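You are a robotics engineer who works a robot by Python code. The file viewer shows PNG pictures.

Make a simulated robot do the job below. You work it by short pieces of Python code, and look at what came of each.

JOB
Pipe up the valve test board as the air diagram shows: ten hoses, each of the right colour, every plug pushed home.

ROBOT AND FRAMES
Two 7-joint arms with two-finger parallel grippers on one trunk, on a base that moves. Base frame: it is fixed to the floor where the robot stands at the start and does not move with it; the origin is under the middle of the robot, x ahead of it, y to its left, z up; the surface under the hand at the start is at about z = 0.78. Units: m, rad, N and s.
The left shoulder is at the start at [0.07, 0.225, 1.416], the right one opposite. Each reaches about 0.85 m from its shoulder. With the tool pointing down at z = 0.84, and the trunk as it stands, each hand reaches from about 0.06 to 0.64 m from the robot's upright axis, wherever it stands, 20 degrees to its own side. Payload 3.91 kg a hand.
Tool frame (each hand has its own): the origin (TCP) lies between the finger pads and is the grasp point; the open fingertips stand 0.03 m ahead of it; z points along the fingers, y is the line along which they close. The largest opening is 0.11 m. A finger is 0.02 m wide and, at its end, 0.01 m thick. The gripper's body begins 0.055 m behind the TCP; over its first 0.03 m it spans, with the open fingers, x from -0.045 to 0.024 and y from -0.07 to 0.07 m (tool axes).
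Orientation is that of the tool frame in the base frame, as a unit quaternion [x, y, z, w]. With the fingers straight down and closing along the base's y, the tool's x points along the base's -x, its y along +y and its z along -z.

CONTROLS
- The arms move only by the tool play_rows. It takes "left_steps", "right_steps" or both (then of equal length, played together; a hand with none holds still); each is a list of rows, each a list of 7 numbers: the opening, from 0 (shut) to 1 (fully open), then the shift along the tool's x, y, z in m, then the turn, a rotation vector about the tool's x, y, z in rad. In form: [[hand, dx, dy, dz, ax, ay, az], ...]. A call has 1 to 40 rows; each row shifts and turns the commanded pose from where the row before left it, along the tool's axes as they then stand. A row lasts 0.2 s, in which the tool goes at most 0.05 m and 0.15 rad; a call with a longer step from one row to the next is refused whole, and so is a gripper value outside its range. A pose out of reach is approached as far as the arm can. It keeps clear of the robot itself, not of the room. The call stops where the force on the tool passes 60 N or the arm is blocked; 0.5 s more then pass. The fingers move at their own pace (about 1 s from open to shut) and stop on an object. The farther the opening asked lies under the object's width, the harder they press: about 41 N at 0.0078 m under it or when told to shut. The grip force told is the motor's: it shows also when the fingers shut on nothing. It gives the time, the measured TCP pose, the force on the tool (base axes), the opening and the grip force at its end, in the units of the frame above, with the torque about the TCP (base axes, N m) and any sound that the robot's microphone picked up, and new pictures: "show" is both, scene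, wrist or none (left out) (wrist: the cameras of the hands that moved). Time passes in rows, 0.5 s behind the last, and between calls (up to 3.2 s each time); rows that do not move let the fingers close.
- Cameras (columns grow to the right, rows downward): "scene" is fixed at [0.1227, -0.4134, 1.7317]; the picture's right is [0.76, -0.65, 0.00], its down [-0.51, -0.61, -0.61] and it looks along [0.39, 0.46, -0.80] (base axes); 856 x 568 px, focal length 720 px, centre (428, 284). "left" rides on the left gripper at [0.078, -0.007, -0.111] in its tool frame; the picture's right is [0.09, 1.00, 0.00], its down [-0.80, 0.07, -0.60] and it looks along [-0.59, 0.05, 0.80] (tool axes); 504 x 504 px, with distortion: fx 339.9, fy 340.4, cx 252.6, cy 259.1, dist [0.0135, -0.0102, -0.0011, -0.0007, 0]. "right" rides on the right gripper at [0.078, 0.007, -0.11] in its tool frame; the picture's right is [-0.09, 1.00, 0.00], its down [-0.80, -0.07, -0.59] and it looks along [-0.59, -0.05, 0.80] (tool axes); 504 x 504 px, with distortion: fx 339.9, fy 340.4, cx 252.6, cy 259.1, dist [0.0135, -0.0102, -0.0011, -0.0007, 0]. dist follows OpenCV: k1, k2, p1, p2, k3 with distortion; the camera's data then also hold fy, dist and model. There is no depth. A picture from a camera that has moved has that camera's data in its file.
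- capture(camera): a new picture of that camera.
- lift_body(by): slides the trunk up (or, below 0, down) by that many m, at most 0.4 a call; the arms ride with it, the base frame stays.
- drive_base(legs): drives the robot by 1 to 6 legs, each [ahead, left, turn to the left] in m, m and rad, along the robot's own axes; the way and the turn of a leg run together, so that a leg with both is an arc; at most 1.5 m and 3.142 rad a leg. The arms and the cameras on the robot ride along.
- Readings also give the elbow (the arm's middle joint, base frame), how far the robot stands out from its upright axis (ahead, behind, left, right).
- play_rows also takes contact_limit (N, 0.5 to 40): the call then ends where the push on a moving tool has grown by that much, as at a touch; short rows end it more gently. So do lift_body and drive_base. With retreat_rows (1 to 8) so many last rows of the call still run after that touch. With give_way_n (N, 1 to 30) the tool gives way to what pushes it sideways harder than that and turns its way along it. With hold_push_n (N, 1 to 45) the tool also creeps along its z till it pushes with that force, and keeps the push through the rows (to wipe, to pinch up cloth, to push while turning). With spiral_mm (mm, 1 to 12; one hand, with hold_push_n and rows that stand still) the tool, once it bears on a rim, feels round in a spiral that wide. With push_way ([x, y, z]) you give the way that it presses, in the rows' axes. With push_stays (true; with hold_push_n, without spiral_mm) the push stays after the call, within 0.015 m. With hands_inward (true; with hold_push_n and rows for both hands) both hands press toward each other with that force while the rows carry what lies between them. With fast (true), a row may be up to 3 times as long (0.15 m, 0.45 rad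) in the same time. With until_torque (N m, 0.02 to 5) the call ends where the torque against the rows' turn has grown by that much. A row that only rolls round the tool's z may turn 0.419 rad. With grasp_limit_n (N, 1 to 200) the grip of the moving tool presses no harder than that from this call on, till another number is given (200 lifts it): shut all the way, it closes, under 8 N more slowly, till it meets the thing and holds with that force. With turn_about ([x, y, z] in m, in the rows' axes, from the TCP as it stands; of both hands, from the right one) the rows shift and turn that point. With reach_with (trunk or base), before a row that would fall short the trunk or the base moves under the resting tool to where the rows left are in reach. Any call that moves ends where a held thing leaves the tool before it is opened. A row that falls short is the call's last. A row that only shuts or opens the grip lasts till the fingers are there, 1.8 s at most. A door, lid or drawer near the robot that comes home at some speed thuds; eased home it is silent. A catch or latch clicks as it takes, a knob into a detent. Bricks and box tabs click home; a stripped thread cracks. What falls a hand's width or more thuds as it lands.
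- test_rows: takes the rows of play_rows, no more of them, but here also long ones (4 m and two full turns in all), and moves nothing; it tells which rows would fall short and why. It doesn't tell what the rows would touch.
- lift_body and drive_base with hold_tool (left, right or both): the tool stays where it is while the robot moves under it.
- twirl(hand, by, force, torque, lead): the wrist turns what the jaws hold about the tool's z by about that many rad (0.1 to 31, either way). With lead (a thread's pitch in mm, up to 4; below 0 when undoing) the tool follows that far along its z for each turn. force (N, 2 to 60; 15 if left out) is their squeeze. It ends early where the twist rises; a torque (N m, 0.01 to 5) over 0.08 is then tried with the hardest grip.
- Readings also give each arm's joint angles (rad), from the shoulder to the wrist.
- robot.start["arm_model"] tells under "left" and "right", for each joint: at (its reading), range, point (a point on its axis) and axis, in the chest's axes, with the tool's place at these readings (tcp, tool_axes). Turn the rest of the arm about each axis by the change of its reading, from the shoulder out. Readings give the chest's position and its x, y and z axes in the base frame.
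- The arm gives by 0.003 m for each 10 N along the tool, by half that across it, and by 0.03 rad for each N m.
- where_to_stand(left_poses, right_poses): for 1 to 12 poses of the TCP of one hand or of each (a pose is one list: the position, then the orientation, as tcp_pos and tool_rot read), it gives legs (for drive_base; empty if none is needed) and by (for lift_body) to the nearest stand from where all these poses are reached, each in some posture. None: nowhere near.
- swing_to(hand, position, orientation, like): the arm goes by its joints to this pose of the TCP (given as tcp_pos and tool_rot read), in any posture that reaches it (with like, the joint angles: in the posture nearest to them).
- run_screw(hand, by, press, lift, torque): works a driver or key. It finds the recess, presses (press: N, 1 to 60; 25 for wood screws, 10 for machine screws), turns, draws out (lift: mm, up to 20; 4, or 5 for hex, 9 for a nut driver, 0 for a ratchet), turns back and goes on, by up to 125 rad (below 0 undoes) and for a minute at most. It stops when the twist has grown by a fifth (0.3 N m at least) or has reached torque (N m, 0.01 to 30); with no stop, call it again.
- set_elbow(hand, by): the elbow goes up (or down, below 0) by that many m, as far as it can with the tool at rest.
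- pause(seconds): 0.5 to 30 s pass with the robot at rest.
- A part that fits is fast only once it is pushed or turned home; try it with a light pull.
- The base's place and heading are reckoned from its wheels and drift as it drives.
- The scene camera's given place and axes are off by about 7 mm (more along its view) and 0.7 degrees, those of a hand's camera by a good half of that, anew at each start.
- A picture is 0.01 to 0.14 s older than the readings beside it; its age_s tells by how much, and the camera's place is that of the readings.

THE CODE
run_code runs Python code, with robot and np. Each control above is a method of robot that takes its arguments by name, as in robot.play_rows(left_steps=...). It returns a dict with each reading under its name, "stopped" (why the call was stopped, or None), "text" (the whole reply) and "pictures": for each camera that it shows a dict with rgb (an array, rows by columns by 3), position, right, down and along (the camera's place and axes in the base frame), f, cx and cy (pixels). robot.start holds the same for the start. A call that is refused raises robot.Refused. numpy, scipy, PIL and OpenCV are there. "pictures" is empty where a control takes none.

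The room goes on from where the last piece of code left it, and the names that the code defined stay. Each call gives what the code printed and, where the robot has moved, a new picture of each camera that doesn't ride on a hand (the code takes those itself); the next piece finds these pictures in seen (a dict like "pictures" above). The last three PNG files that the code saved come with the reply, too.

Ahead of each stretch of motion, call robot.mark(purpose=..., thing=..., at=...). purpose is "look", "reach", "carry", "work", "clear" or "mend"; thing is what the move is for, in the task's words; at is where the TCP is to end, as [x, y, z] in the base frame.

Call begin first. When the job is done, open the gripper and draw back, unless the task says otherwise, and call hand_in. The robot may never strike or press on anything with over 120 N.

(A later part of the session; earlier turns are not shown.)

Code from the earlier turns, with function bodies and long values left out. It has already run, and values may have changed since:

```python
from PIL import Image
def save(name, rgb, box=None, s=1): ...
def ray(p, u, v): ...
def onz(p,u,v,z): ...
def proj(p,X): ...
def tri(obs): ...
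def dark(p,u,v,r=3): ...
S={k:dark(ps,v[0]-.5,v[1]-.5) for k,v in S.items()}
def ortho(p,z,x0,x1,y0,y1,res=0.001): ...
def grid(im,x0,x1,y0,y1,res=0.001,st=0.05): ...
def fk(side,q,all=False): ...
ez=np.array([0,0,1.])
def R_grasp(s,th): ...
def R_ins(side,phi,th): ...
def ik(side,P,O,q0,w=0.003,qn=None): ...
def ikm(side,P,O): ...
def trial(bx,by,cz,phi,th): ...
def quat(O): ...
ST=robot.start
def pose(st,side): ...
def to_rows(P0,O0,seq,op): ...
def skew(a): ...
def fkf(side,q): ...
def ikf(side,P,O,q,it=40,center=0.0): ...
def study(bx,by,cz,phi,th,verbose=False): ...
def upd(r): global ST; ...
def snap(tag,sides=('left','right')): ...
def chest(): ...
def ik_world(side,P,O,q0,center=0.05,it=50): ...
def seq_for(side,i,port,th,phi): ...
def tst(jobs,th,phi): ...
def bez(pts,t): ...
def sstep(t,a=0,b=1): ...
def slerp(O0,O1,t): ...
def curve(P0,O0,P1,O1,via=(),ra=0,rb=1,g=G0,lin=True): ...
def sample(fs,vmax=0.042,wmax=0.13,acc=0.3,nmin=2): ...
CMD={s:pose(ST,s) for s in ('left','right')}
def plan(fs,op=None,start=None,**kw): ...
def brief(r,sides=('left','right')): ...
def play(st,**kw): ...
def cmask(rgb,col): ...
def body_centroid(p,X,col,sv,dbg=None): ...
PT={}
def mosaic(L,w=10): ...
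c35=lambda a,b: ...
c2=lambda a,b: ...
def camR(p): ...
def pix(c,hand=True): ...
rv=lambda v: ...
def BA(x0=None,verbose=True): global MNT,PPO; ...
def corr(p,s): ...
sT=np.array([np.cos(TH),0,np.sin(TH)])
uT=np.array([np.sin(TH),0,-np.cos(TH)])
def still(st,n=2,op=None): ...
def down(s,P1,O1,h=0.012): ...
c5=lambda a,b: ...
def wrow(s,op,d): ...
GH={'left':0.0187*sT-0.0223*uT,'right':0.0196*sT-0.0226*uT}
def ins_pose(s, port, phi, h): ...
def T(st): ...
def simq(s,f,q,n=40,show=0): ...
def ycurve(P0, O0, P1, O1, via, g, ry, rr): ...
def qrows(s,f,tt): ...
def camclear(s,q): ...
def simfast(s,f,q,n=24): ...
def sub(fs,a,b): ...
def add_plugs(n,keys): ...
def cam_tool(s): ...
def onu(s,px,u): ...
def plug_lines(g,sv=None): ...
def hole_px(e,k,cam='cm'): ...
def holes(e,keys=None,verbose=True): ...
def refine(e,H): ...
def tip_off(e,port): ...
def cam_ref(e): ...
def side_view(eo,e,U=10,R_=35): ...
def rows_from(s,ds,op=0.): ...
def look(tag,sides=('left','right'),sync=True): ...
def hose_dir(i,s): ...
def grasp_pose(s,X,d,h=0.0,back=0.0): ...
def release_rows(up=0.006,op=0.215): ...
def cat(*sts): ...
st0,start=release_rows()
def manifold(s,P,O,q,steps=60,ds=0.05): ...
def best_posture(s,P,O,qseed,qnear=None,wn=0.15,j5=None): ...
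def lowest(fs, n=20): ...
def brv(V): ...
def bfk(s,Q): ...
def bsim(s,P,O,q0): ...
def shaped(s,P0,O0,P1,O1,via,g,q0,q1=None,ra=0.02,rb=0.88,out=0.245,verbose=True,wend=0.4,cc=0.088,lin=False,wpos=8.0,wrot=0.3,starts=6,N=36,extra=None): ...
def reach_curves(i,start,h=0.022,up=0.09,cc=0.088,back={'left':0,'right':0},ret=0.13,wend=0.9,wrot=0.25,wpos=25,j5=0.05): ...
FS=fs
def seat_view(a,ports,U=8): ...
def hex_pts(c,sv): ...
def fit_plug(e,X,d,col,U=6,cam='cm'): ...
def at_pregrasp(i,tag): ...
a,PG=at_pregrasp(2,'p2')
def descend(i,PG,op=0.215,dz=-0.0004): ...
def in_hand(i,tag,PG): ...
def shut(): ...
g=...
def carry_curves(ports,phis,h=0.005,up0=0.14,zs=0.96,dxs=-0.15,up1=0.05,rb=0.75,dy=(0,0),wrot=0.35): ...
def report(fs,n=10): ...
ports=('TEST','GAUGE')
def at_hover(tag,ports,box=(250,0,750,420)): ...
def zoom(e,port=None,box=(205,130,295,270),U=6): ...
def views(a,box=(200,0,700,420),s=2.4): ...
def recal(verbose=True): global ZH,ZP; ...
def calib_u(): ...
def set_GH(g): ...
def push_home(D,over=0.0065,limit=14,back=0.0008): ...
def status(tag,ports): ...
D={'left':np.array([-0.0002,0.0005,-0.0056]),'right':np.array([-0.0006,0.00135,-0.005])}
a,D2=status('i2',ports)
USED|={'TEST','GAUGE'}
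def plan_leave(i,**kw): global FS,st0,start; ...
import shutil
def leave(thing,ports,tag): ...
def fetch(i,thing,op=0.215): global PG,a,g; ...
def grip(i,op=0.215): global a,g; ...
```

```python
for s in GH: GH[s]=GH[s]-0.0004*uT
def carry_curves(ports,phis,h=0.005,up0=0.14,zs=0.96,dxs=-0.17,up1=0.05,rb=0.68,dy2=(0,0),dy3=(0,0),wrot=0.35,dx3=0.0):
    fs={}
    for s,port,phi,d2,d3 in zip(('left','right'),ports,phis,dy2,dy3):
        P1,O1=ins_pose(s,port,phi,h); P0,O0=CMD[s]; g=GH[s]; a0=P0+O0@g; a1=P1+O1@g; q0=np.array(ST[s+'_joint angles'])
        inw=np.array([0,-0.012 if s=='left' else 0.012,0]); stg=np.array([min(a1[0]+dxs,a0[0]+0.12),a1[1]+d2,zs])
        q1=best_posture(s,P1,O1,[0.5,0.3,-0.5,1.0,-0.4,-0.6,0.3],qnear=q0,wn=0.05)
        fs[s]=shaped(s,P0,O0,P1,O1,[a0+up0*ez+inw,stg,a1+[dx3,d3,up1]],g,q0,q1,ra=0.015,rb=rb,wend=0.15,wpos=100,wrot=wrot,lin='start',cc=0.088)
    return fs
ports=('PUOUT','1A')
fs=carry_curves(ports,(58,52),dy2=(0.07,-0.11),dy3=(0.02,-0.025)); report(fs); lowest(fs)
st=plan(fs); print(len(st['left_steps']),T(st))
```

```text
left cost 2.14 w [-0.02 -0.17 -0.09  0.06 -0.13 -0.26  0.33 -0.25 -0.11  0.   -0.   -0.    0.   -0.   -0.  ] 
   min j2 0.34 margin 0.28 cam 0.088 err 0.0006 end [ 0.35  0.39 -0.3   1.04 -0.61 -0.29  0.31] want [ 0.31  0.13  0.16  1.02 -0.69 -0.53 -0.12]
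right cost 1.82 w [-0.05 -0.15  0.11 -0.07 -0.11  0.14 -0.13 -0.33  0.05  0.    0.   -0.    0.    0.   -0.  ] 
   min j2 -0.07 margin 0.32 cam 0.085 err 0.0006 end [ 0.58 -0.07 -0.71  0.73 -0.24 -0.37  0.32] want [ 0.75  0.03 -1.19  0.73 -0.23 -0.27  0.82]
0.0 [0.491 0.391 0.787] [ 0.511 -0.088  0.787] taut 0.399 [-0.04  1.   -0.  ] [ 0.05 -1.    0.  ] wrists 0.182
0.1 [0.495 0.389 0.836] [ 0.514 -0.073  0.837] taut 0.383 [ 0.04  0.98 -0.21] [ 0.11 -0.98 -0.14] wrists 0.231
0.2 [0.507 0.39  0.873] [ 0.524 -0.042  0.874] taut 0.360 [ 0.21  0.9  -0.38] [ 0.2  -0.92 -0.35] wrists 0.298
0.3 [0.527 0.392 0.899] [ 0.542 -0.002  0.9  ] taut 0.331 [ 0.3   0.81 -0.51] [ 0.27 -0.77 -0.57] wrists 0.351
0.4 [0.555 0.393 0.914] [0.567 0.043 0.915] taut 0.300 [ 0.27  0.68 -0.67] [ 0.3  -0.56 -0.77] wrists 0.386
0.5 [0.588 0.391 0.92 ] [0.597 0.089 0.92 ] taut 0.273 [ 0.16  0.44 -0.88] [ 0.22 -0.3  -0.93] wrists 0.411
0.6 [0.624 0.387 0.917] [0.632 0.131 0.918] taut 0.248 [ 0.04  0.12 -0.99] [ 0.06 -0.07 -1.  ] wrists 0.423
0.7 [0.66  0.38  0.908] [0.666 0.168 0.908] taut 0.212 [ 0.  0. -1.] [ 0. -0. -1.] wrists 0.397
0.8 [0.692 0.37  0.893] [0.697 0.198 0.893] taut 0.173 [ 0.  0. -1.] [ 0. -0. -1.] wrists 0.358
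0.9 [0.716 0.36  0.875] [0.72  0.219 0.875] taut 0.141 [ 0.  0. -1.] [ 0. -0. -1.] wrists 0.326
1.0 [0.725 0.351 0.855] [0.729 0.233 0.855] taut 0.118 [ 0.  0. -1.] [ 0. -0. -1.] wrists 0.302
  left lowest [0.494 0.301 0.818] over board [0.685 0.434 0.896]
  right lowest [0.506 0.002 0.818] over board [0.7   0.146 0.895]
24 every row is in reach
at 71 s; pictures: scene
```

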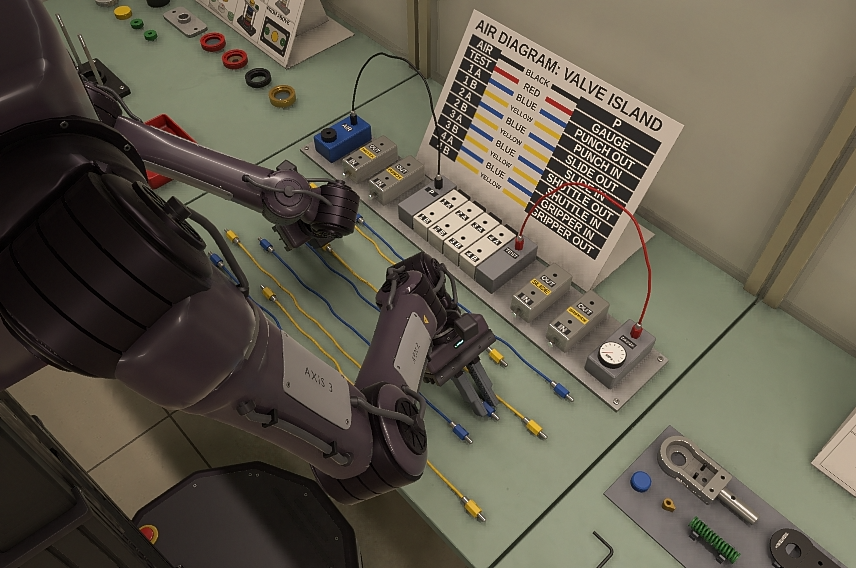

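```python
robot.mark(purpose='carry',thing='blue hose to PUNCH OUT and 1A',at=[float(x) for x in fs['left'](1)[0]])
r=play(still(st,1))
a,D=at_hover('h4',ports,(250,0,650,330))
```

```text
t 77.4 stopped None
  left [0.7049 0.3631 0.875 ] err mm [-0.8  0.4  0.6] mrad [-1. -1. -3.] F [0.3, -0.1, -0.4] open 0.0135 grip 41.1 q [ 0.32  0.39 -0.27  1.08 -0.62 -0.3   0.3 ]
  right [0.7103 0.2205 0.8754] err mm [-2.2  0.7  1.5] mrad [-3. -6.  1.] F [-0.3, -0.1, -0.6] open 0.0134 grip 40.9 q [ 0.55 -0.05 -0.71  0.8  -0.23 -0.4   0.3 ]
  >> left joints allow a turn about the tool's z of: [4.887, -2.443]
  >> right joints allow a turn about the tool's z of: [0.524, -5.236]
  >> stops so far: 1
  left refine [ 0.4 -0.3  0.2 -0.3 -0.1  1.2] rms px 0.23 ['SHOUT', 'SHIN', 'PUOUT', 'PUIN', '1A', '2A']
  left PUOUT port-tip mm [-0.07 -0.08 -5.81] lat -0.10 depth 0.01 axis [ 0.001 -0.002 -1.   ]
  right refine [ 1.3  0.3 -0.6 -1.1 -0.9 -1.1] rms px 0.14 ['PUOUT', 'PUIN', '1A', '1B', '2A', '2B', '3B', '3A']
  right 1A port-tip mm [-0.38 -0.3  -5.38] lat 0.04 depth 0.49 axis [ 0.007 -0.004 -1.   ]
at 78 s; pictures: scene, h.png, s.png, z.png
```

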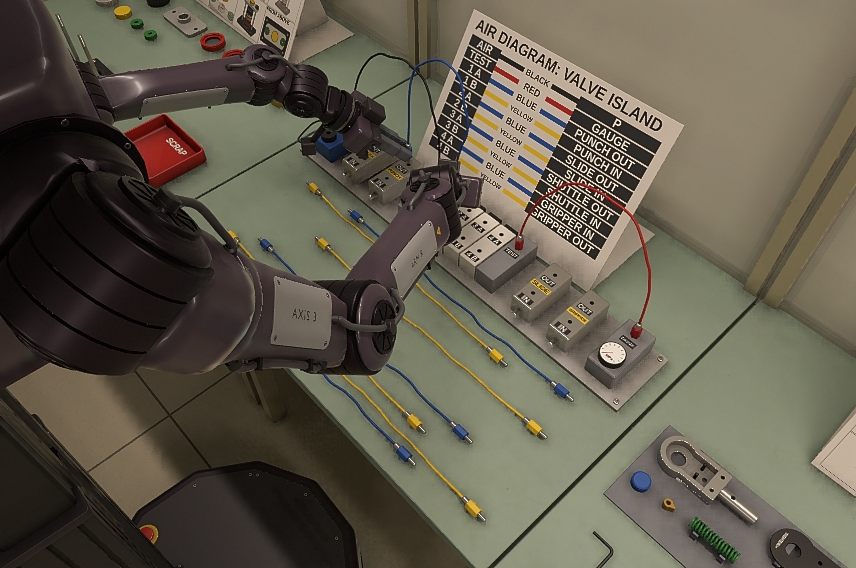

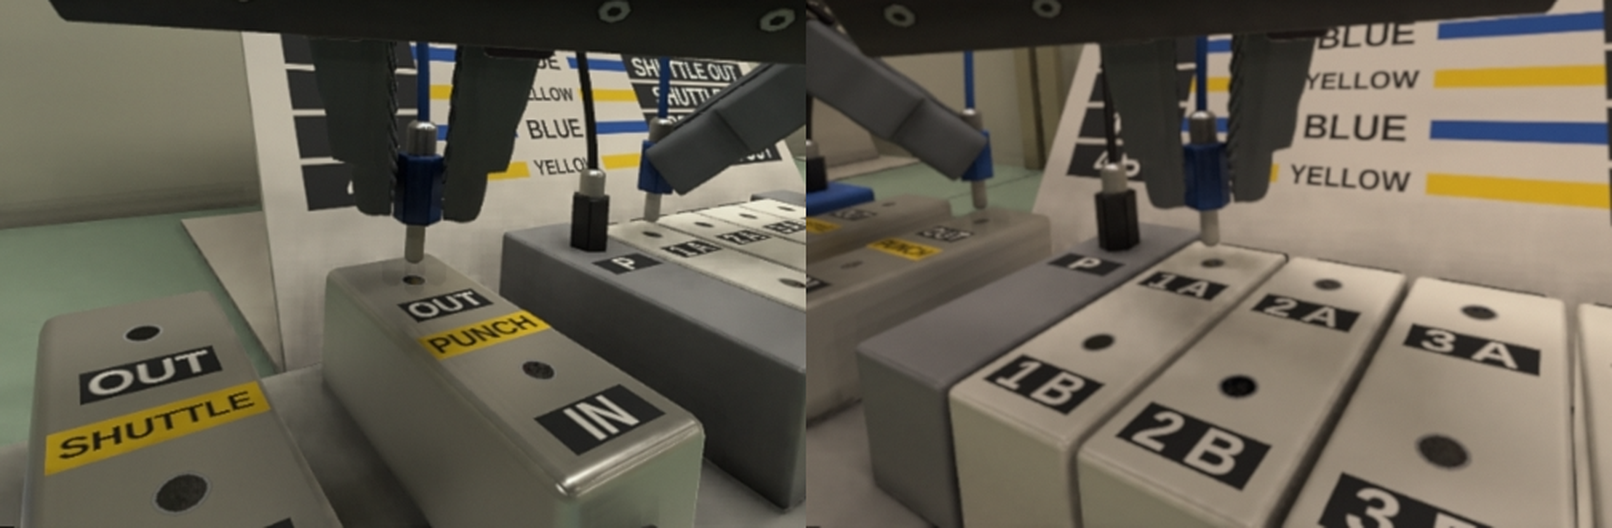

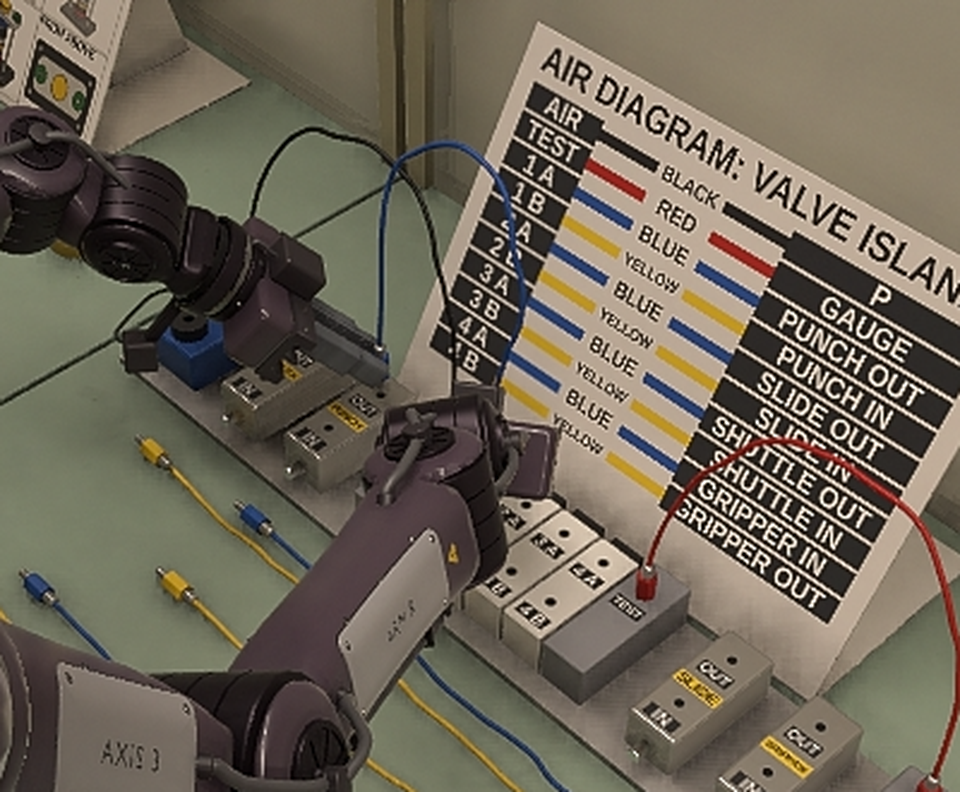

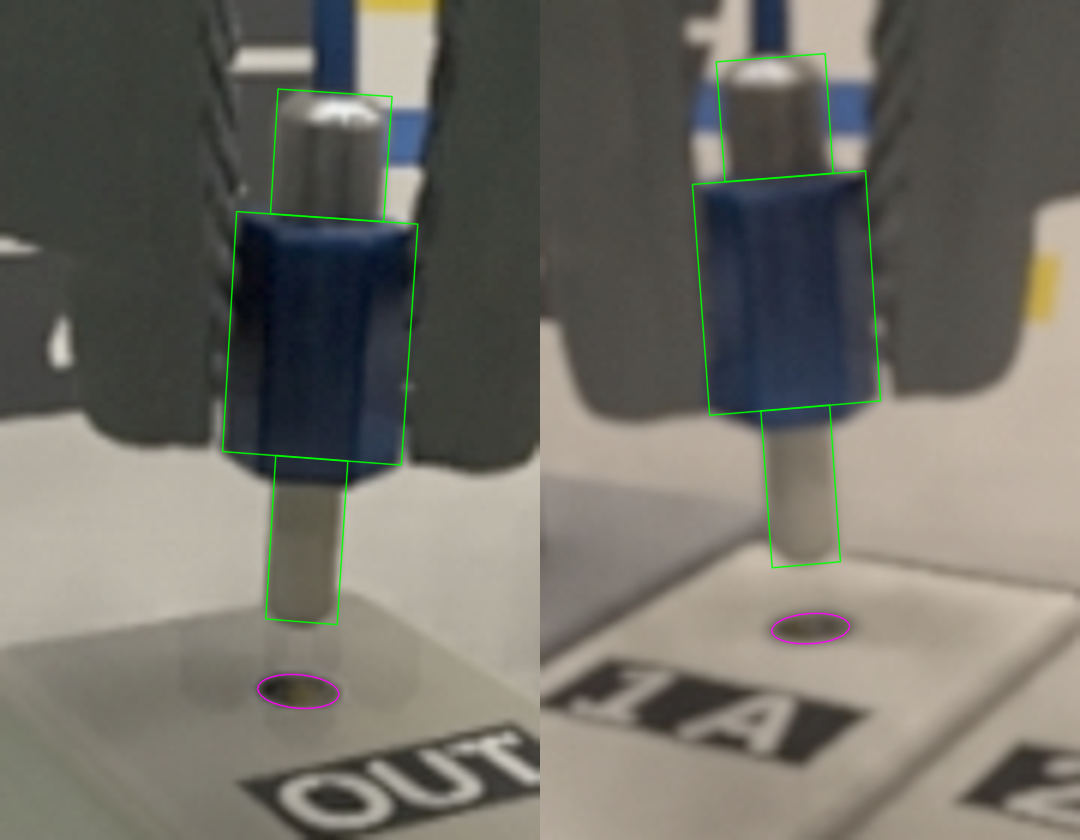

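```python
def insert(thing,ports,tag,D):
    robot.mark(purpose='work',thing=thing,at=[float(x) for x in CMD['left'][0]+D['left']-0.0135*ez])
    r=push_home(D); a,D2=status(tag,ports)
    ok=r['stopped'] is None and r['text'].count('snap')>=2 and all(d[2]>0.0124 for d in D2.values())
    if ok: USED.update(ports)
    print('home' if ok else 'CHECK'); return ok
if insert('blue hose plugs into PUNCH OUT and 1A',ports,'i4',D): ok=plan_leave(6)
```

```text
t 80.3 stopped None
  left [0.7041 0.3635 0.856 ] err mm [-0.5 -0.   6.8] mrad [ -6. -13.  -1.] F [-3.6, 0.7, 11.1] open 0.0135 grip 40.9 q [ 0.36  0.37 -0.29  0.97 -0.59 -0.23  0.25]
  right [0.7101 0.2199 0.8559] err mm [-0.2  0.7  6.5] mrad [ 7. -9.  2.] F [-3.5, -2.2, 8.5] open 0.0134 grip 41.2 q [ 0.58 -0.09 -0.71  0.65 -0.22 -0.3   0.28]
  >> left_mean force: [-3.68, 0.45, 11.49]
  >> right_mean force: [-1.13, -1.2, 7.85]
  >> left joints allow a turn about the tool's z of: [4.887, -2.618]
  >> right joints allow a turn about the tool's z of: [0.524, -5.061]
  >> heard: snap, snap
  >> stops so far: 1
  left refine [ 0.2 -0.  -0.4 -0.4  0.4  0.8] rms px 0.06 ['SHOUT', 'SHIN', 'PUIN']
  left PUOUT port-tip mm [ 0.13  0.04 13.36] lat 0.11 depth -0.09 axis [ 0.012 -0.007 -1.   ]
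  right refine [ 0.9 -0.6 -0.5 -1.5 -1.2 -1.6] rms px 0.12 ['PUIN', '1B', '2A', '2B', '3B', '3A']
  right 1A port-tip mm [ 0.08  0.29 13.51] lat 0.08 depth -0.24 axis [ 0.016  0.003 -1.   ]
home
left cost 1.61 w [ 0.28 -0.27 -0.15  0.13 -0.1  -0.19 -0.1  -0.28 -0.22  0.03 -0.01 -0.02  0.03 -0.   -0.02] 
   min j2 0.37 margin 0.16 cam 0.083 err 0.0003 end [ 0.26  0.45 -1.1   1.42  0.23 -1.82 -0.82] want [ 0.28  0.45 -1.14  1.42  0.33 -1.82 -0.89]
right cost 1.5 w [-0.05 -0.37  0.04 -0.05 -0.14  0.03  0.06 -0.26  0.17  0.02  0.01 -0.01  0.02  0.01 -0.02] 
   min j2 -0.09 margin 0.19 cam 0.085 err 0.0003 end [ 0.3   0.43 -1.13  1.39  0.18 -1.78 -0.83] want [ 0.31  0.43 -1.15  1.39  0.23 -1.78 -0.87]
0.0 [0.723 0.351 0.836] [0.727 0.233 0.837] taut 0.119 [ 0. -0. -1.] [ 0.01 -0.   -1.  ] wrists 0.304
0.1 [0.697 0.365 0.864] [0.702 0.21  0.864] taut 0.155 [ 0.  0. -1.] [ 0.01 -0.01 -1.  ] wrists 0.339
0.2 [0.665 0.374 0.882] [0.672 0.177 0.883] taut 0.185 [ 0.08  0.18 -0.98] [ 0.13 -0.1  -0.99] wrists 0.359
0.3 [0.63  0.381 0.892] [0.638 0.139 0.894] taut 0.212 [ 0.21  0.47 -0.86] [ 0.28 -0.28 -0.92] wrists 0.355
0.4 [0.593 0.385 0.896] [0.603 0.096 0.897] taut 0.243 [ 0.3   0.68 -0.67] [ 0.34 -0.49 -0.8 ] wrists 0.339
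0.5 [0.555 0.388 0.893] [0.568 0.051 0.895] taut 0.278 [ 0.34  0.79 -0.52] [ 0.31 -0.68 -0.66] wrists 0.323
0.6 [0.52  0.389 0.885] [0.534 0.009 0.887] taut 0.314 [ 0.33  0.85 -0.42] [ 0.26 -0.82 -0.5 ] wrists 0.307
0.7 [0.488 0.39  0.872] [ 0.504 -0.03   0.874] taut 0.346 [ 0.24  0.91 -0.33] [ 0.2  -0.92 -0.33] wrists 0.274
0.8 [0.461 0.39  0.855] [ 0.48  -0.061  0.856] taut 0.373 [ 0.1   0.98 -0.19] [ 0.12 -0.98 -0.16] wrists 0.224
0.9 [0.443 0.389 0.834] [ 0.463 -0.082  0.835] taut 0.392 [-0.02  1.   -0.04] [ 0.06 -1.   -0.03] wrists 0.187
1.0 [0.437 0.389 0.809] [ 0.457 -0.09   0.81 ] taut 0.399 [-0.04  1.   -0.  ] [ 0.04 -1.   -0.  ] wrists 0.182
  left lowest [0.441 0.299 0.841] over board [0.684 0.435 0.876]
  right lowest [ 0.453 -0.     0.841] over board [0.636 0.225 0.876]
25 every row is in reach
at 80 s; pictures: scene, z.png
```

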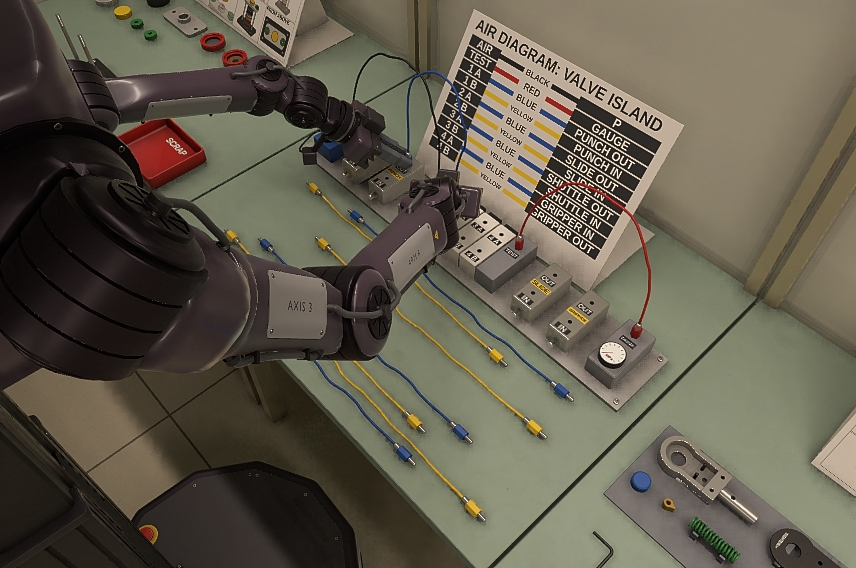

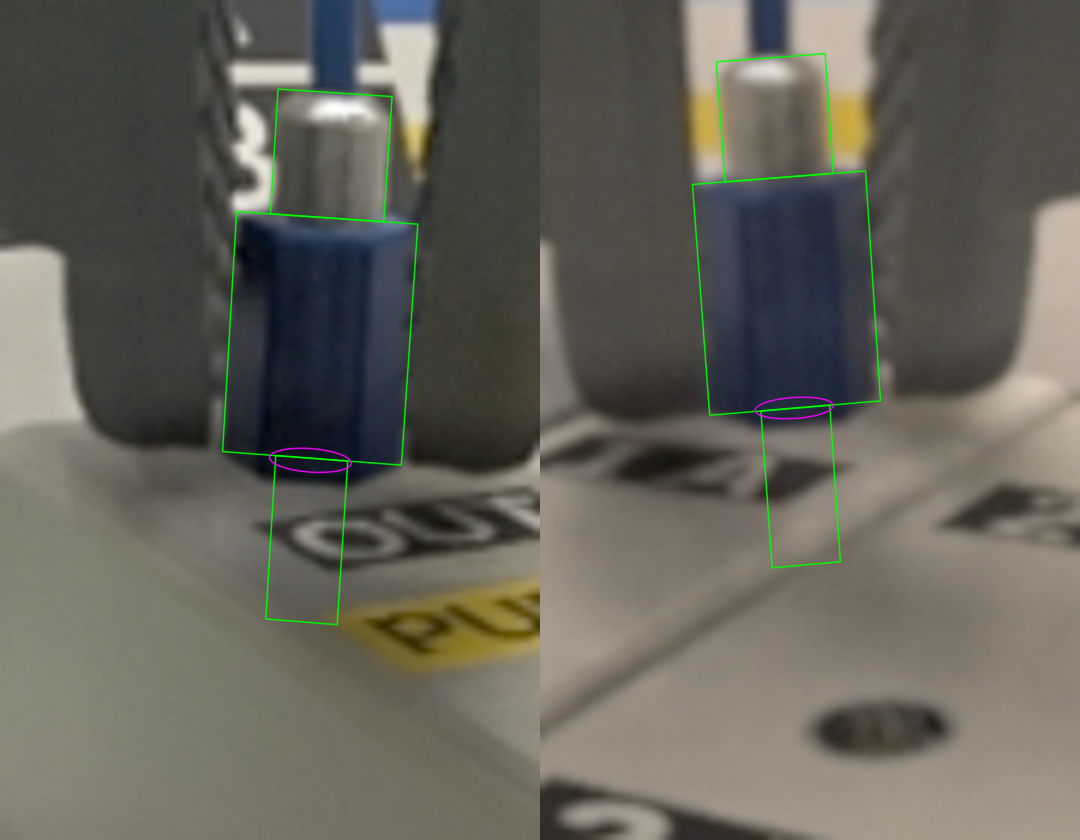

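```python
def grip(i,op=0.215,dz=-0.001):
    global g,a
    r=descend(i,PG,op,dz); a,g=in_hand(i,'g%d'%i,PG)
    ok=r['stopped'] is None and all(0.0175<g[s]@sT<0.0205 and abs(g[s][1])<0.002 and g[s]@uT>-0.0224 for s in g)
    if not ok: print('NOT OK'); return False
    r=shut(); a,g=in_hand(i,'g%dc'%i,PG); set_GH(g)
    for s in g:
        if r[s+'_mean force'][2]<0.6: GH[s]=GH[s]-0.0004*uT
    return all(0.0125<r[s+'_opening']<0.0145 for s in g)
if leave('blue hose in PUNCH OUT and 1A',ports,'r4') and fetch(6,'blue hose for 2A and SLIDE OUT, both plugs') and grip(6):
    ports=('2A','SLOUT')
    fs=carry_curves(ports,(74,60),dy2=(0.03,-0.04),dy3=(0.0,-0.005)); report(fs); lowest(fs)
    st=plan(fs); print(len(st['left_steps']),T(st))
```

```text
t 83.0 stopped None
  left [0.6779 0.3756 0.8848] err mm [ 0.2 -1.   2. ] mrad [-0. -3.  1.] F [0.2, 0.3, 0.0] open 0.0234 grip 0.1 q [ 0.21  0.45 -0.23  1.23 -0.64 -0.32  0.34]
  right [0.6842 0.1943 0.8832] err mm [-0.6 -2.   0.1] mrad [ -1.   7. -10.] F [-0.1, -0.1, -0.6] open 0.0232 grip 0.0 q [ 0.42  0.06 -0.69  1.05 -0.25 -0.49  0.32]
  >> left joints allow a turn about the tool's z of: [4.712, -2.443]
  >> right joints allow a turn about the tool's z of: [0.873, -5.061]
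  >> stops so far: 1
  left refine [-0.3 -0.2 -0.9  0.8  0.3  1.1] rms px 0.09 ['SHOUT', 'SHIN', 'PUIN', '1B', '2B']
  right refine [ 1.   1.5  0.1 -1.2 -0.4 -0.3] rms px 0.12 ['PUIN', '1B', '2A', '2B', '3B', '3A', '4A', '4B']
t 88.7 stopped None
  left [0.4374 0.3684 0.8316] err mm [-0.3 -1.4  0.3] mrad [ 4. -2.  4.] F [-0.1, -0.6, 0.5] open 0.0234 grip 0.1 q [ 0.26  0.46 -1.14  1.45  0.28 -1.84 -0.83]
  right [ 0.4542 -0.071   0.8307] err mm [-2.2 -0.2 -0.6] mrad [ 3.  1. -0.] F [0.0, -0.3, -0.1] open 0.0232 grip 0.1 q [ 0.29  0.45 -1.14  1.43  0.19 -1.79 -0.83]
  >> left joints allow a turn about the tool's z of: [3.316, -0.175]
  >> right joints allow a turn about the tool's z of: [0.175, -3.316]
  >> stops so far: 1
  L6 [0.4365 0.3891 0.7885] vs map mm [-0.4  0.4 -0.1] yaw diff deg -0.3
  R6 [ 0.456  -0.0898  0.7885] vs map mm [-1.2 -0.   0. ] yaw diff deg 0.4
t 90.4 stopped None
  left [0.4381 0.3681 0.8079] err mm [ 0.9 -2.1 -0.4] mrad [ 6. -0.  2.] F [-0.2, -0.2, 6.6] open 0.0234 grip 0.1 q [ 0.26  0.43 -1.14  1.36  0.28 -1.77 -0.82]
  right [ 0.455  -0.0712  0.809 ] err mm [-0.1 -0.3  0.7] mrad [ 3.  1. -1.] F [-1.5, -1.1, 2.0] open 0.0232 grip 0.0 q [ 0.3   0.41 -1.15  1.34  0.18 -1.73 -0.81]
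  >> left_mean force: [-0.68, -0.27, 6.42]
  >> right_mean force: [-0.19, -0.78, 1.38]
  >> left joints allow a turn about the tool's z of: [3.491, -0.175]
  >> right joints allow a turn about the tool's z of: [0.349, -3.491]
  >> stops so far: 1
  left s 0.0191 y 0.0003 u -0.0202 axis y -0.0 z 0.8085
  right s 0.0192 y 0.0001 u -0.0205 axis y 0.02 z 0.8091
t 91.4 stopped None
  left [0.4375 0.369  0.8082] err mm [ 0.3 -1.2 -0.1] mrad [ 4. -1. -0.] F [2.1, 0.8, 6.0] open 0.0135 grip 40.7 q [ 0.26  0.43 -1.14  1.36  0.28 -1.77 -0.82]
  right [ 0.4558 -0.0701  0.8078] err mm [ 0.7  0.8 -0.5] mrad [-0.  0. -3.] F [0.7, 0.1, 2.3] open 0.0133 grip 41.0 q [ 0.3   0.41 -1.16  1.34  0.18 -1.73 -0.81]
  >> left_mean force: [1.38, 0.07, 6.06]
  >> right_mean force: [0.17, -0.49, 2.73]
  >> left joints allow a turn about the tool's z of: [3.491, -0.175]
  >> right joints allow a turn about the tool's z of: [0.349, -3.491]
  >> stops so far: 1
  left s 0.0190 y 0.0001 u -0.0201 axis y 0.012 z 0.8085
  right s 0.0188 y 0.0000 u -0.0196 axis y 0.03 z 0.8081
left cost 1.4 w [-0.01 -0.08 -0.06  0.05 -0.11 -0.16  0.16 -0.18  0.01  0.   -0.   -0.    0.   -0.   -0.  ] 
   min j2 0.04 margin 0.22 cam 0.086 err 0.0003 end [ 0.31  0.04 -0.47  1.09  0.   -0.55  0.24] want [ 0.38  0.15 -0.67  1.09 -0.02 -0.54  0.48]
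right cost 1.94 w [ 0.05 -0.16  0.03 -0.05 -0.13  0.24 -0.27 -0.23  0.05  0.    0.   -0.    0.    0.   -0.  ] 
   min j2 0.24 margin 0.26 cam 0.089 err 0.0005 end [ 0.38  0.24 -0.3   1.01 -0.49 -0.39  0.24] want [ 0.34  0.13 -0.1   1.01 -0.51 -0.48  0.04]
0.0 [0.436 0.389 0.786] [ 0.456 -0.089  0.787] taut 0.399 [-0.04  1.   -0.  ] [ 0.05 -1.    0.  ] wrists 0.182
0.1 [0.443 0.377 0.836] [ 0.463 -0.083  0.837] taut 0.382 [-0.05  0.98 -0.2 ] [ 0.06 -0.97 -0.23] wrists 0.239
0.2 [0.463 0.354 0.873] [ 0.481 -0.074  0.874] taut 0.357 [-0.01  0.9  -0.44] [ 0.19 -0.88 -0.43] wrists 0.299
0.3 [0.493 0.324 0.899] [ 0.51  -0.063  0.9  ] taut 0.326 [ 0.03  0.76 -0.65] [ 0.26 -0.78 -0.57] wrists 0.333
0.4 [0.531 0.293 0.914] [ 0.546 -0.052  0.915] taut 0.297 [ 0.05  0.56 -0.83] [ 0.23 -0.64 -0.73] wrists 0.346
0.5 [0.574 0.264 0.92 ] [ 0.587 -0.04   0.92 ] taut 0.275 [ 0.05  0.31 -0.95] [ 0.14 -0.39 -0.91] wrists 0.359
0.6 [0.618 0.238 0.918] [ 0.63  -0.028  0.917] taut 0.259 [ 0.02  0.08 -1.  ] [ 0.04 -0.1  -0.99] wrists 0.374
0.7 [0.66  0.218 0.908] [ 0.671 -0.017  0.908] taut 0.236 [ 0.  0. -1.] [ 0. -0. -1.] wrists 0.361
0.8 [0.696 0.205 0.893] [ 0.706 -0.008  0.893] taut 0.213 [ 0.  0. -1.] [ 0. -0. -1.] wrists 0.339
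0.9 [0.722 0.197 0.875] [ 0.73  -0.002  0.875] taut 0.199 [ 0.  0. -1.] [ 0. -0. -1.] wrists 0.325
1.0 [0.731 0.195 0.855] [0.74  0.002 0.855] taut 0.193 [ 0.  0. -1.] [ 0. -0. -1.] wrists 0.319
  left lowest [0.44  0.3   0.818] over board [0.671 0.265 0.895]
  right lowest [ 0.452 -0.001  0.818] over board [ 0.698 -0.08   0.895]
24 every row is in reach
at 91 s; pictures: scene, seat.png, h.png, z.png
```

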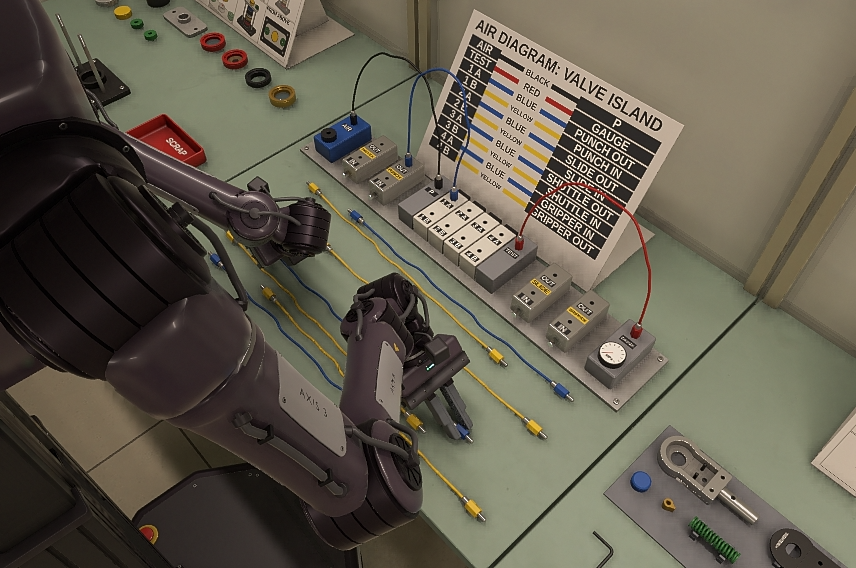

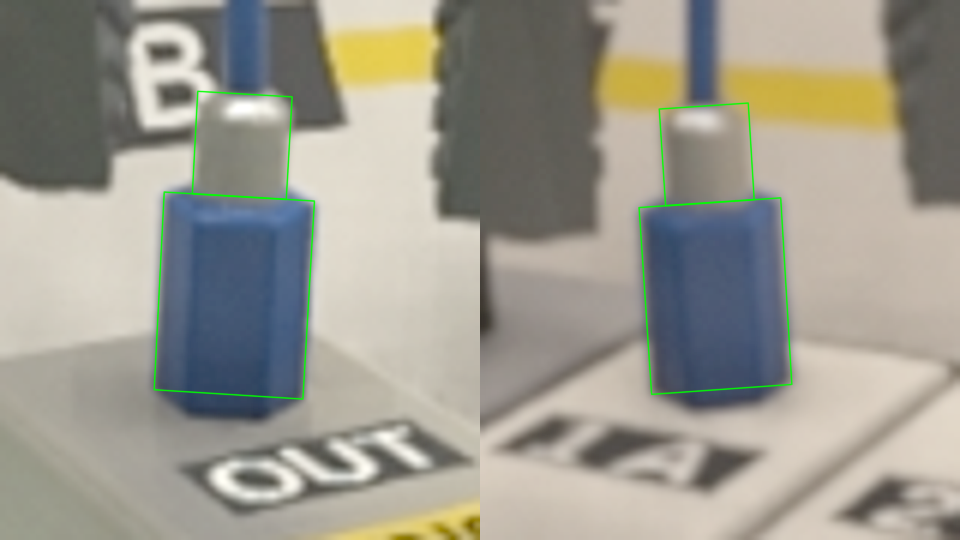

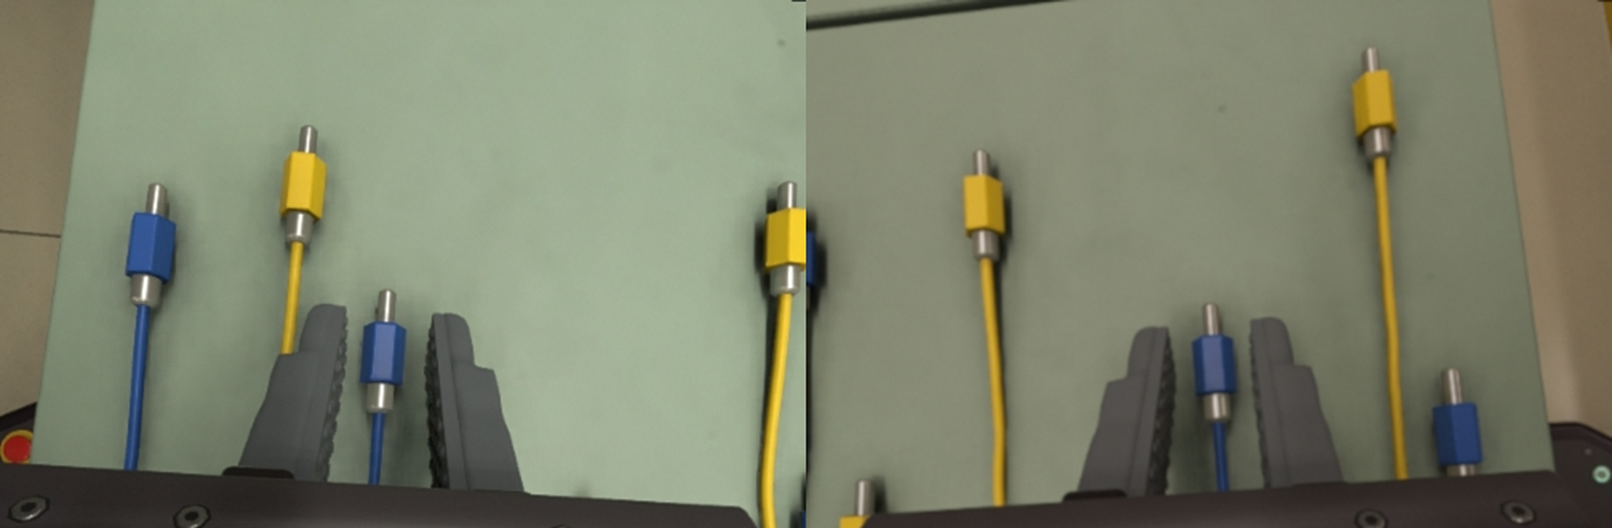

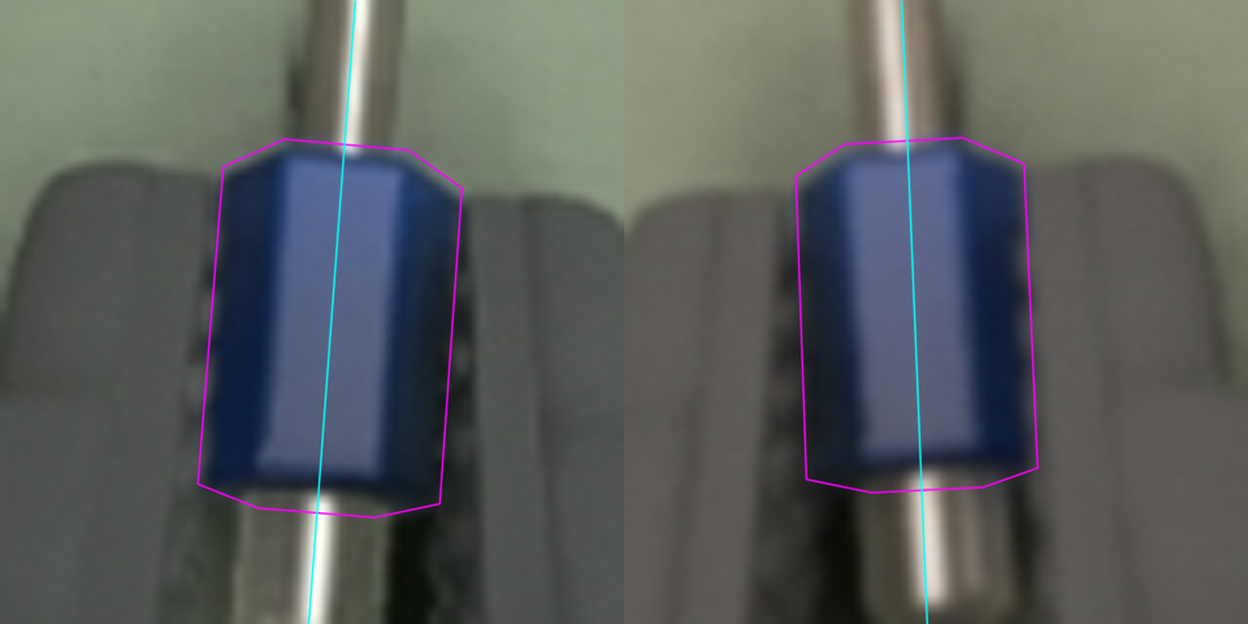

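```python
robot.mark(purpose='carry',thing='blue hose to 2A and SLIDE OUT',at=[float(x) for x in fs['left'](1)[0]])
r=play(still(st,1))
a,D=at_hover('h6',ports,(290,20,690,380))
```

```text
t 96.7 stopped None
  left [0.7083 0.1997 0.8731] err mm [-1.7 -1.8 -0.8] mrad [ 4. -1. -8.] F [0.0, 0.5, -0.4] open 0.0135 grip 41.3 q [ 0.28  0.04 -0.47  1.12  0.01 -0.55  0.22]
  right [ 0.7206 -0.0096  0.873 ] err mm [-0.6 -0.9 -0.7] mrad [-4. -0.  2.] F [-0.5, 0.6, -0.7] open 0.0133 grip 41.0 q [ 0.36  0.25 -0.3   1.05 -0.49 -0.4   0.24]
  >> left joints allow a turn about the tool's z of: [5.411, -0.524]
  >> right joints allow a turn about the tool's z of: [1.571, -4.887]
  >> stops so far: 1
  left refine [ 0.5  0.6 -0.4 -1.  -0.3  0.4] rms px 0.12 ['1B', '2A', '2B', '3B', '3A', '4A', '4B']
  left 2A port-tip mm [ 1.12  1.65 -4.47] lat 1.89 depth -0.61 axis [ 0.001  0.003 -1.   ]
  right refine [ 1.4  0.9  0.2 -1.  -0.6 -3. ] rms px 0.2 ['3A', '4A', 'SLOUT', 'SLIN', 'GROUT', 'GRIN']
  right SLOUT port-tip mm [-2.16  0.21 -4.62] lat 1.29 depth 1.77 axis [ 0.002 -0.005 -1.   ]
at 97 s; pictures: scene, h.png, s.png, z.png
```

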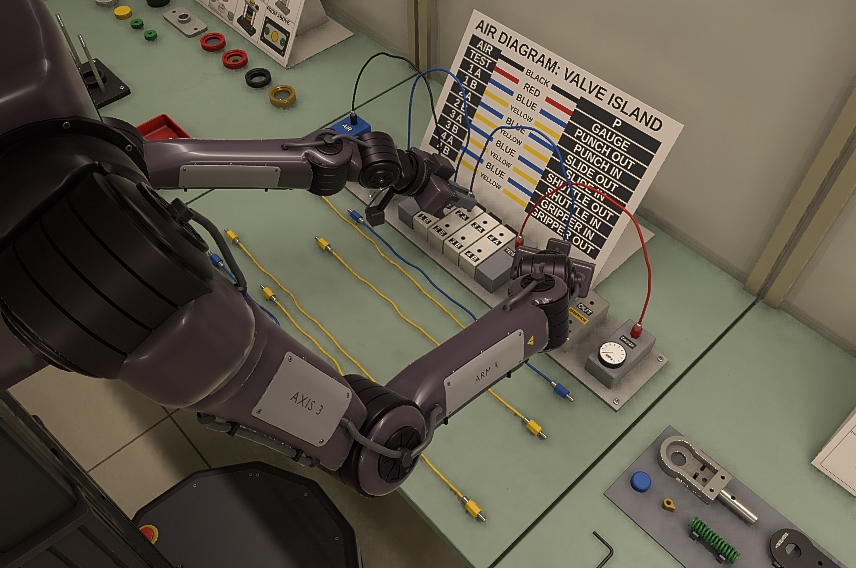

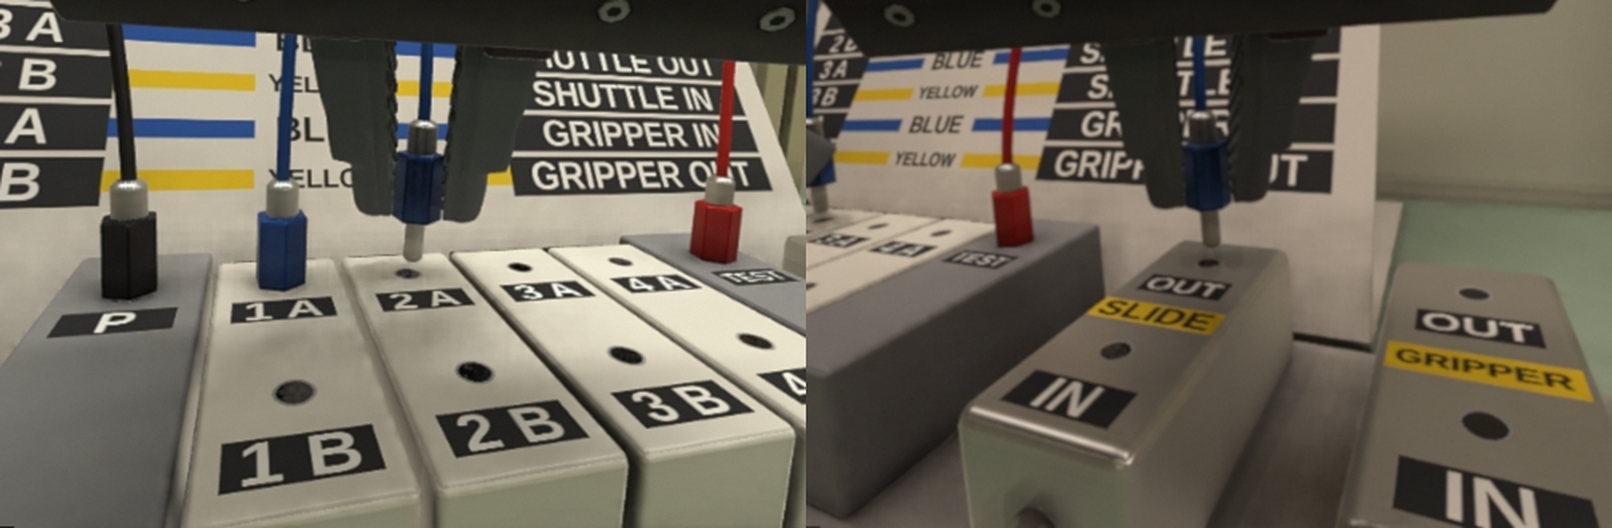

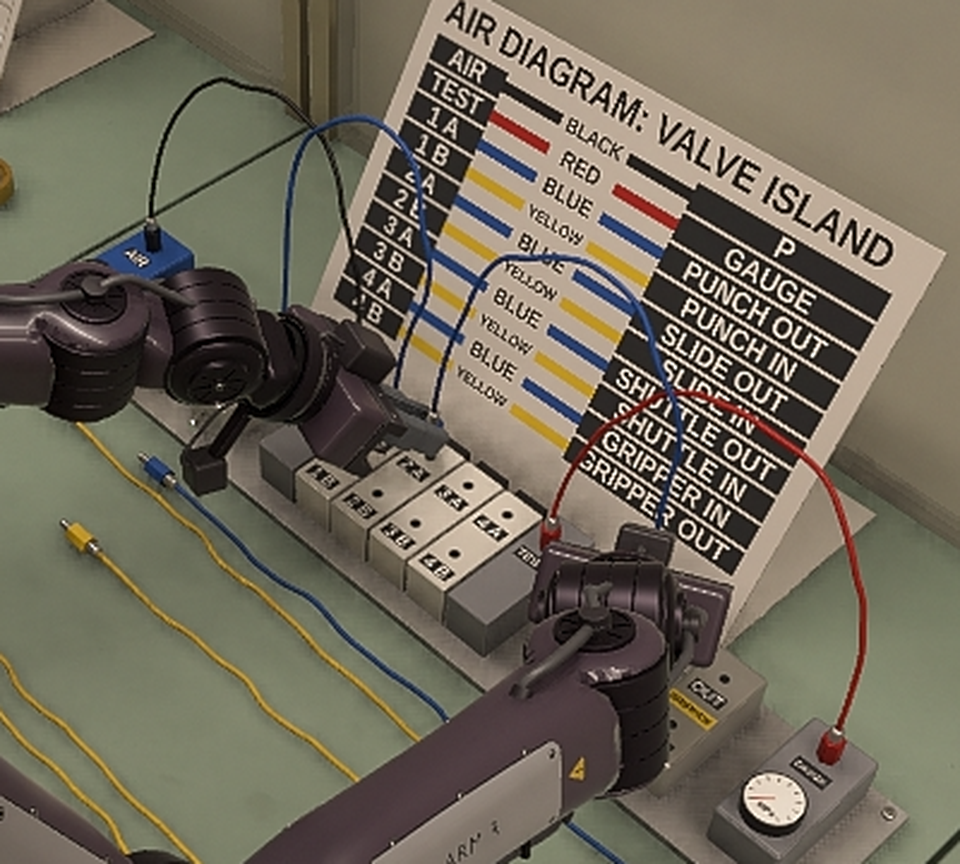

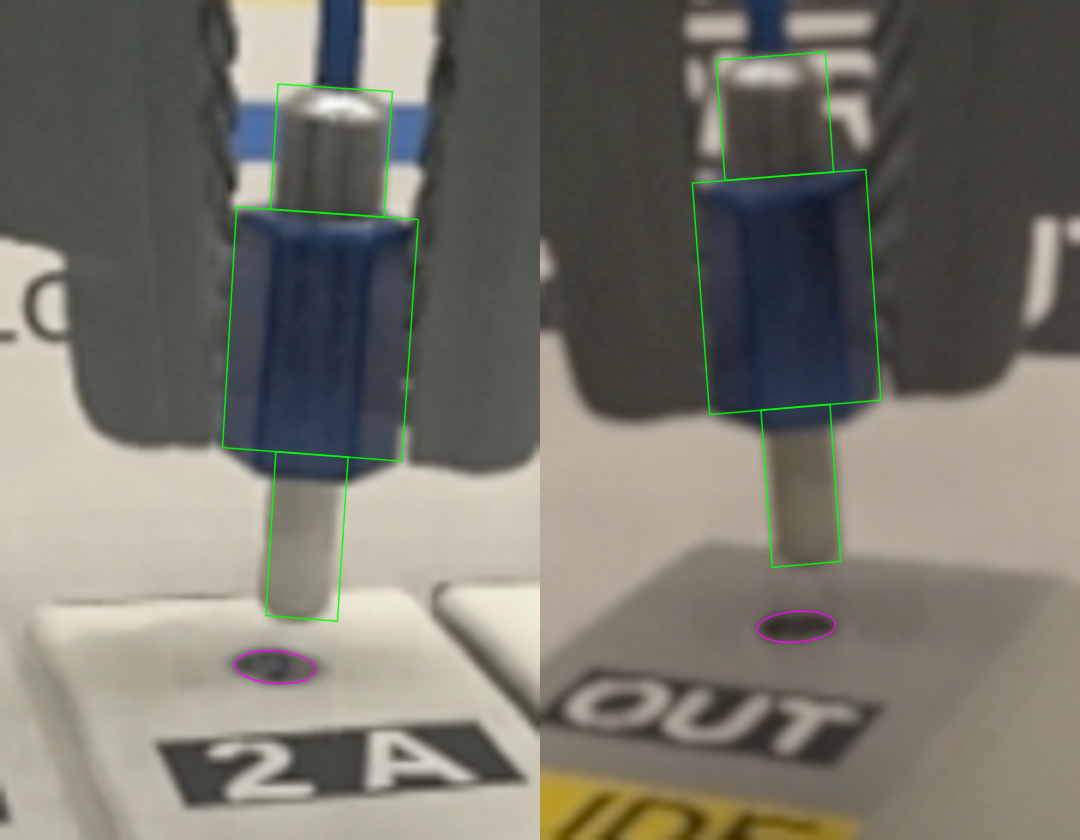

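```python
GH['left'][1]+=0.0006
D['left']=tip_off(a['left'],ports[0]); D['right'][:2]*=0.9
if insert('blue hose plugs into 2A and SLIDE OUT',ports,'i6',D): print(USED)
```

```text
left 2A port-tip mm [ 0.95  1.08 -4.48] lat 1.29 depth -0.61 axis [ 0.001  0.003 -1.   ]
t 100.2 stopped stopped in row 12 (left hand): the force on the tool changed by as much as was asked; the commanded pose now lies on the row's line, as far along as the tool got
  left [0.7096 0.2011 0.8555] err mm [1.  0.5 6.2] mrad [-7. -8.  3.] F [-2.8, 2.4, 3.2] open 0.0135 grip 41.4 q [ 0.3   0.03 -0.46  1.03  0.01 -0.48  0.22]
  right [ 0.7189 -0.0096  0.8554] err mm [-0.4  0.2  6.9] mrad [10. -8.  4.] F [-2.2, -0.7, 0.8] open 0.0133 grip 40.5 q [ 0.37  0.23 -0.31  0.97 -0.47 -0.33  0.2 ]
  >> left joints allow a turn about the tool's z of: [5.411, -0.524]
  >> right joints allow a turn about the tool's z of: [1.745, -4.887]
  >> heard: snap, snap
  >> stops so far: 1
  >> stopped in row 12 (left hand): the force on the tool changed by as much as was asked; the commanded pose now lies on the row's line, as far along as the tool got
  left refine [ 0.2 -0.1 -0.4 -1.8 -0.7 -0.1] rms px 0.16 ['1B', '2B', '3B', '3A', '4A', '4B']
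  left 2A port-tip mm [-0.5   0.04 13.39] lat -0.13 depth 0.49 axis [ 0.01  -0.005 -1.   ]
  right refine [ 0.8  0.8  0.1 -0.4 -0.7 -2.3] rms px 0.19 ['3A', '4A', 'SLIN', 'GROUT', 'GRIN']
  right SLOUT port-tip mm [-0.01 -0.31 13.46] lat -0.29 depth 0.17 axis [ 0.012  0.004 -1.   ]
CHECK
at 100 s; pictures: scene, z.png
```

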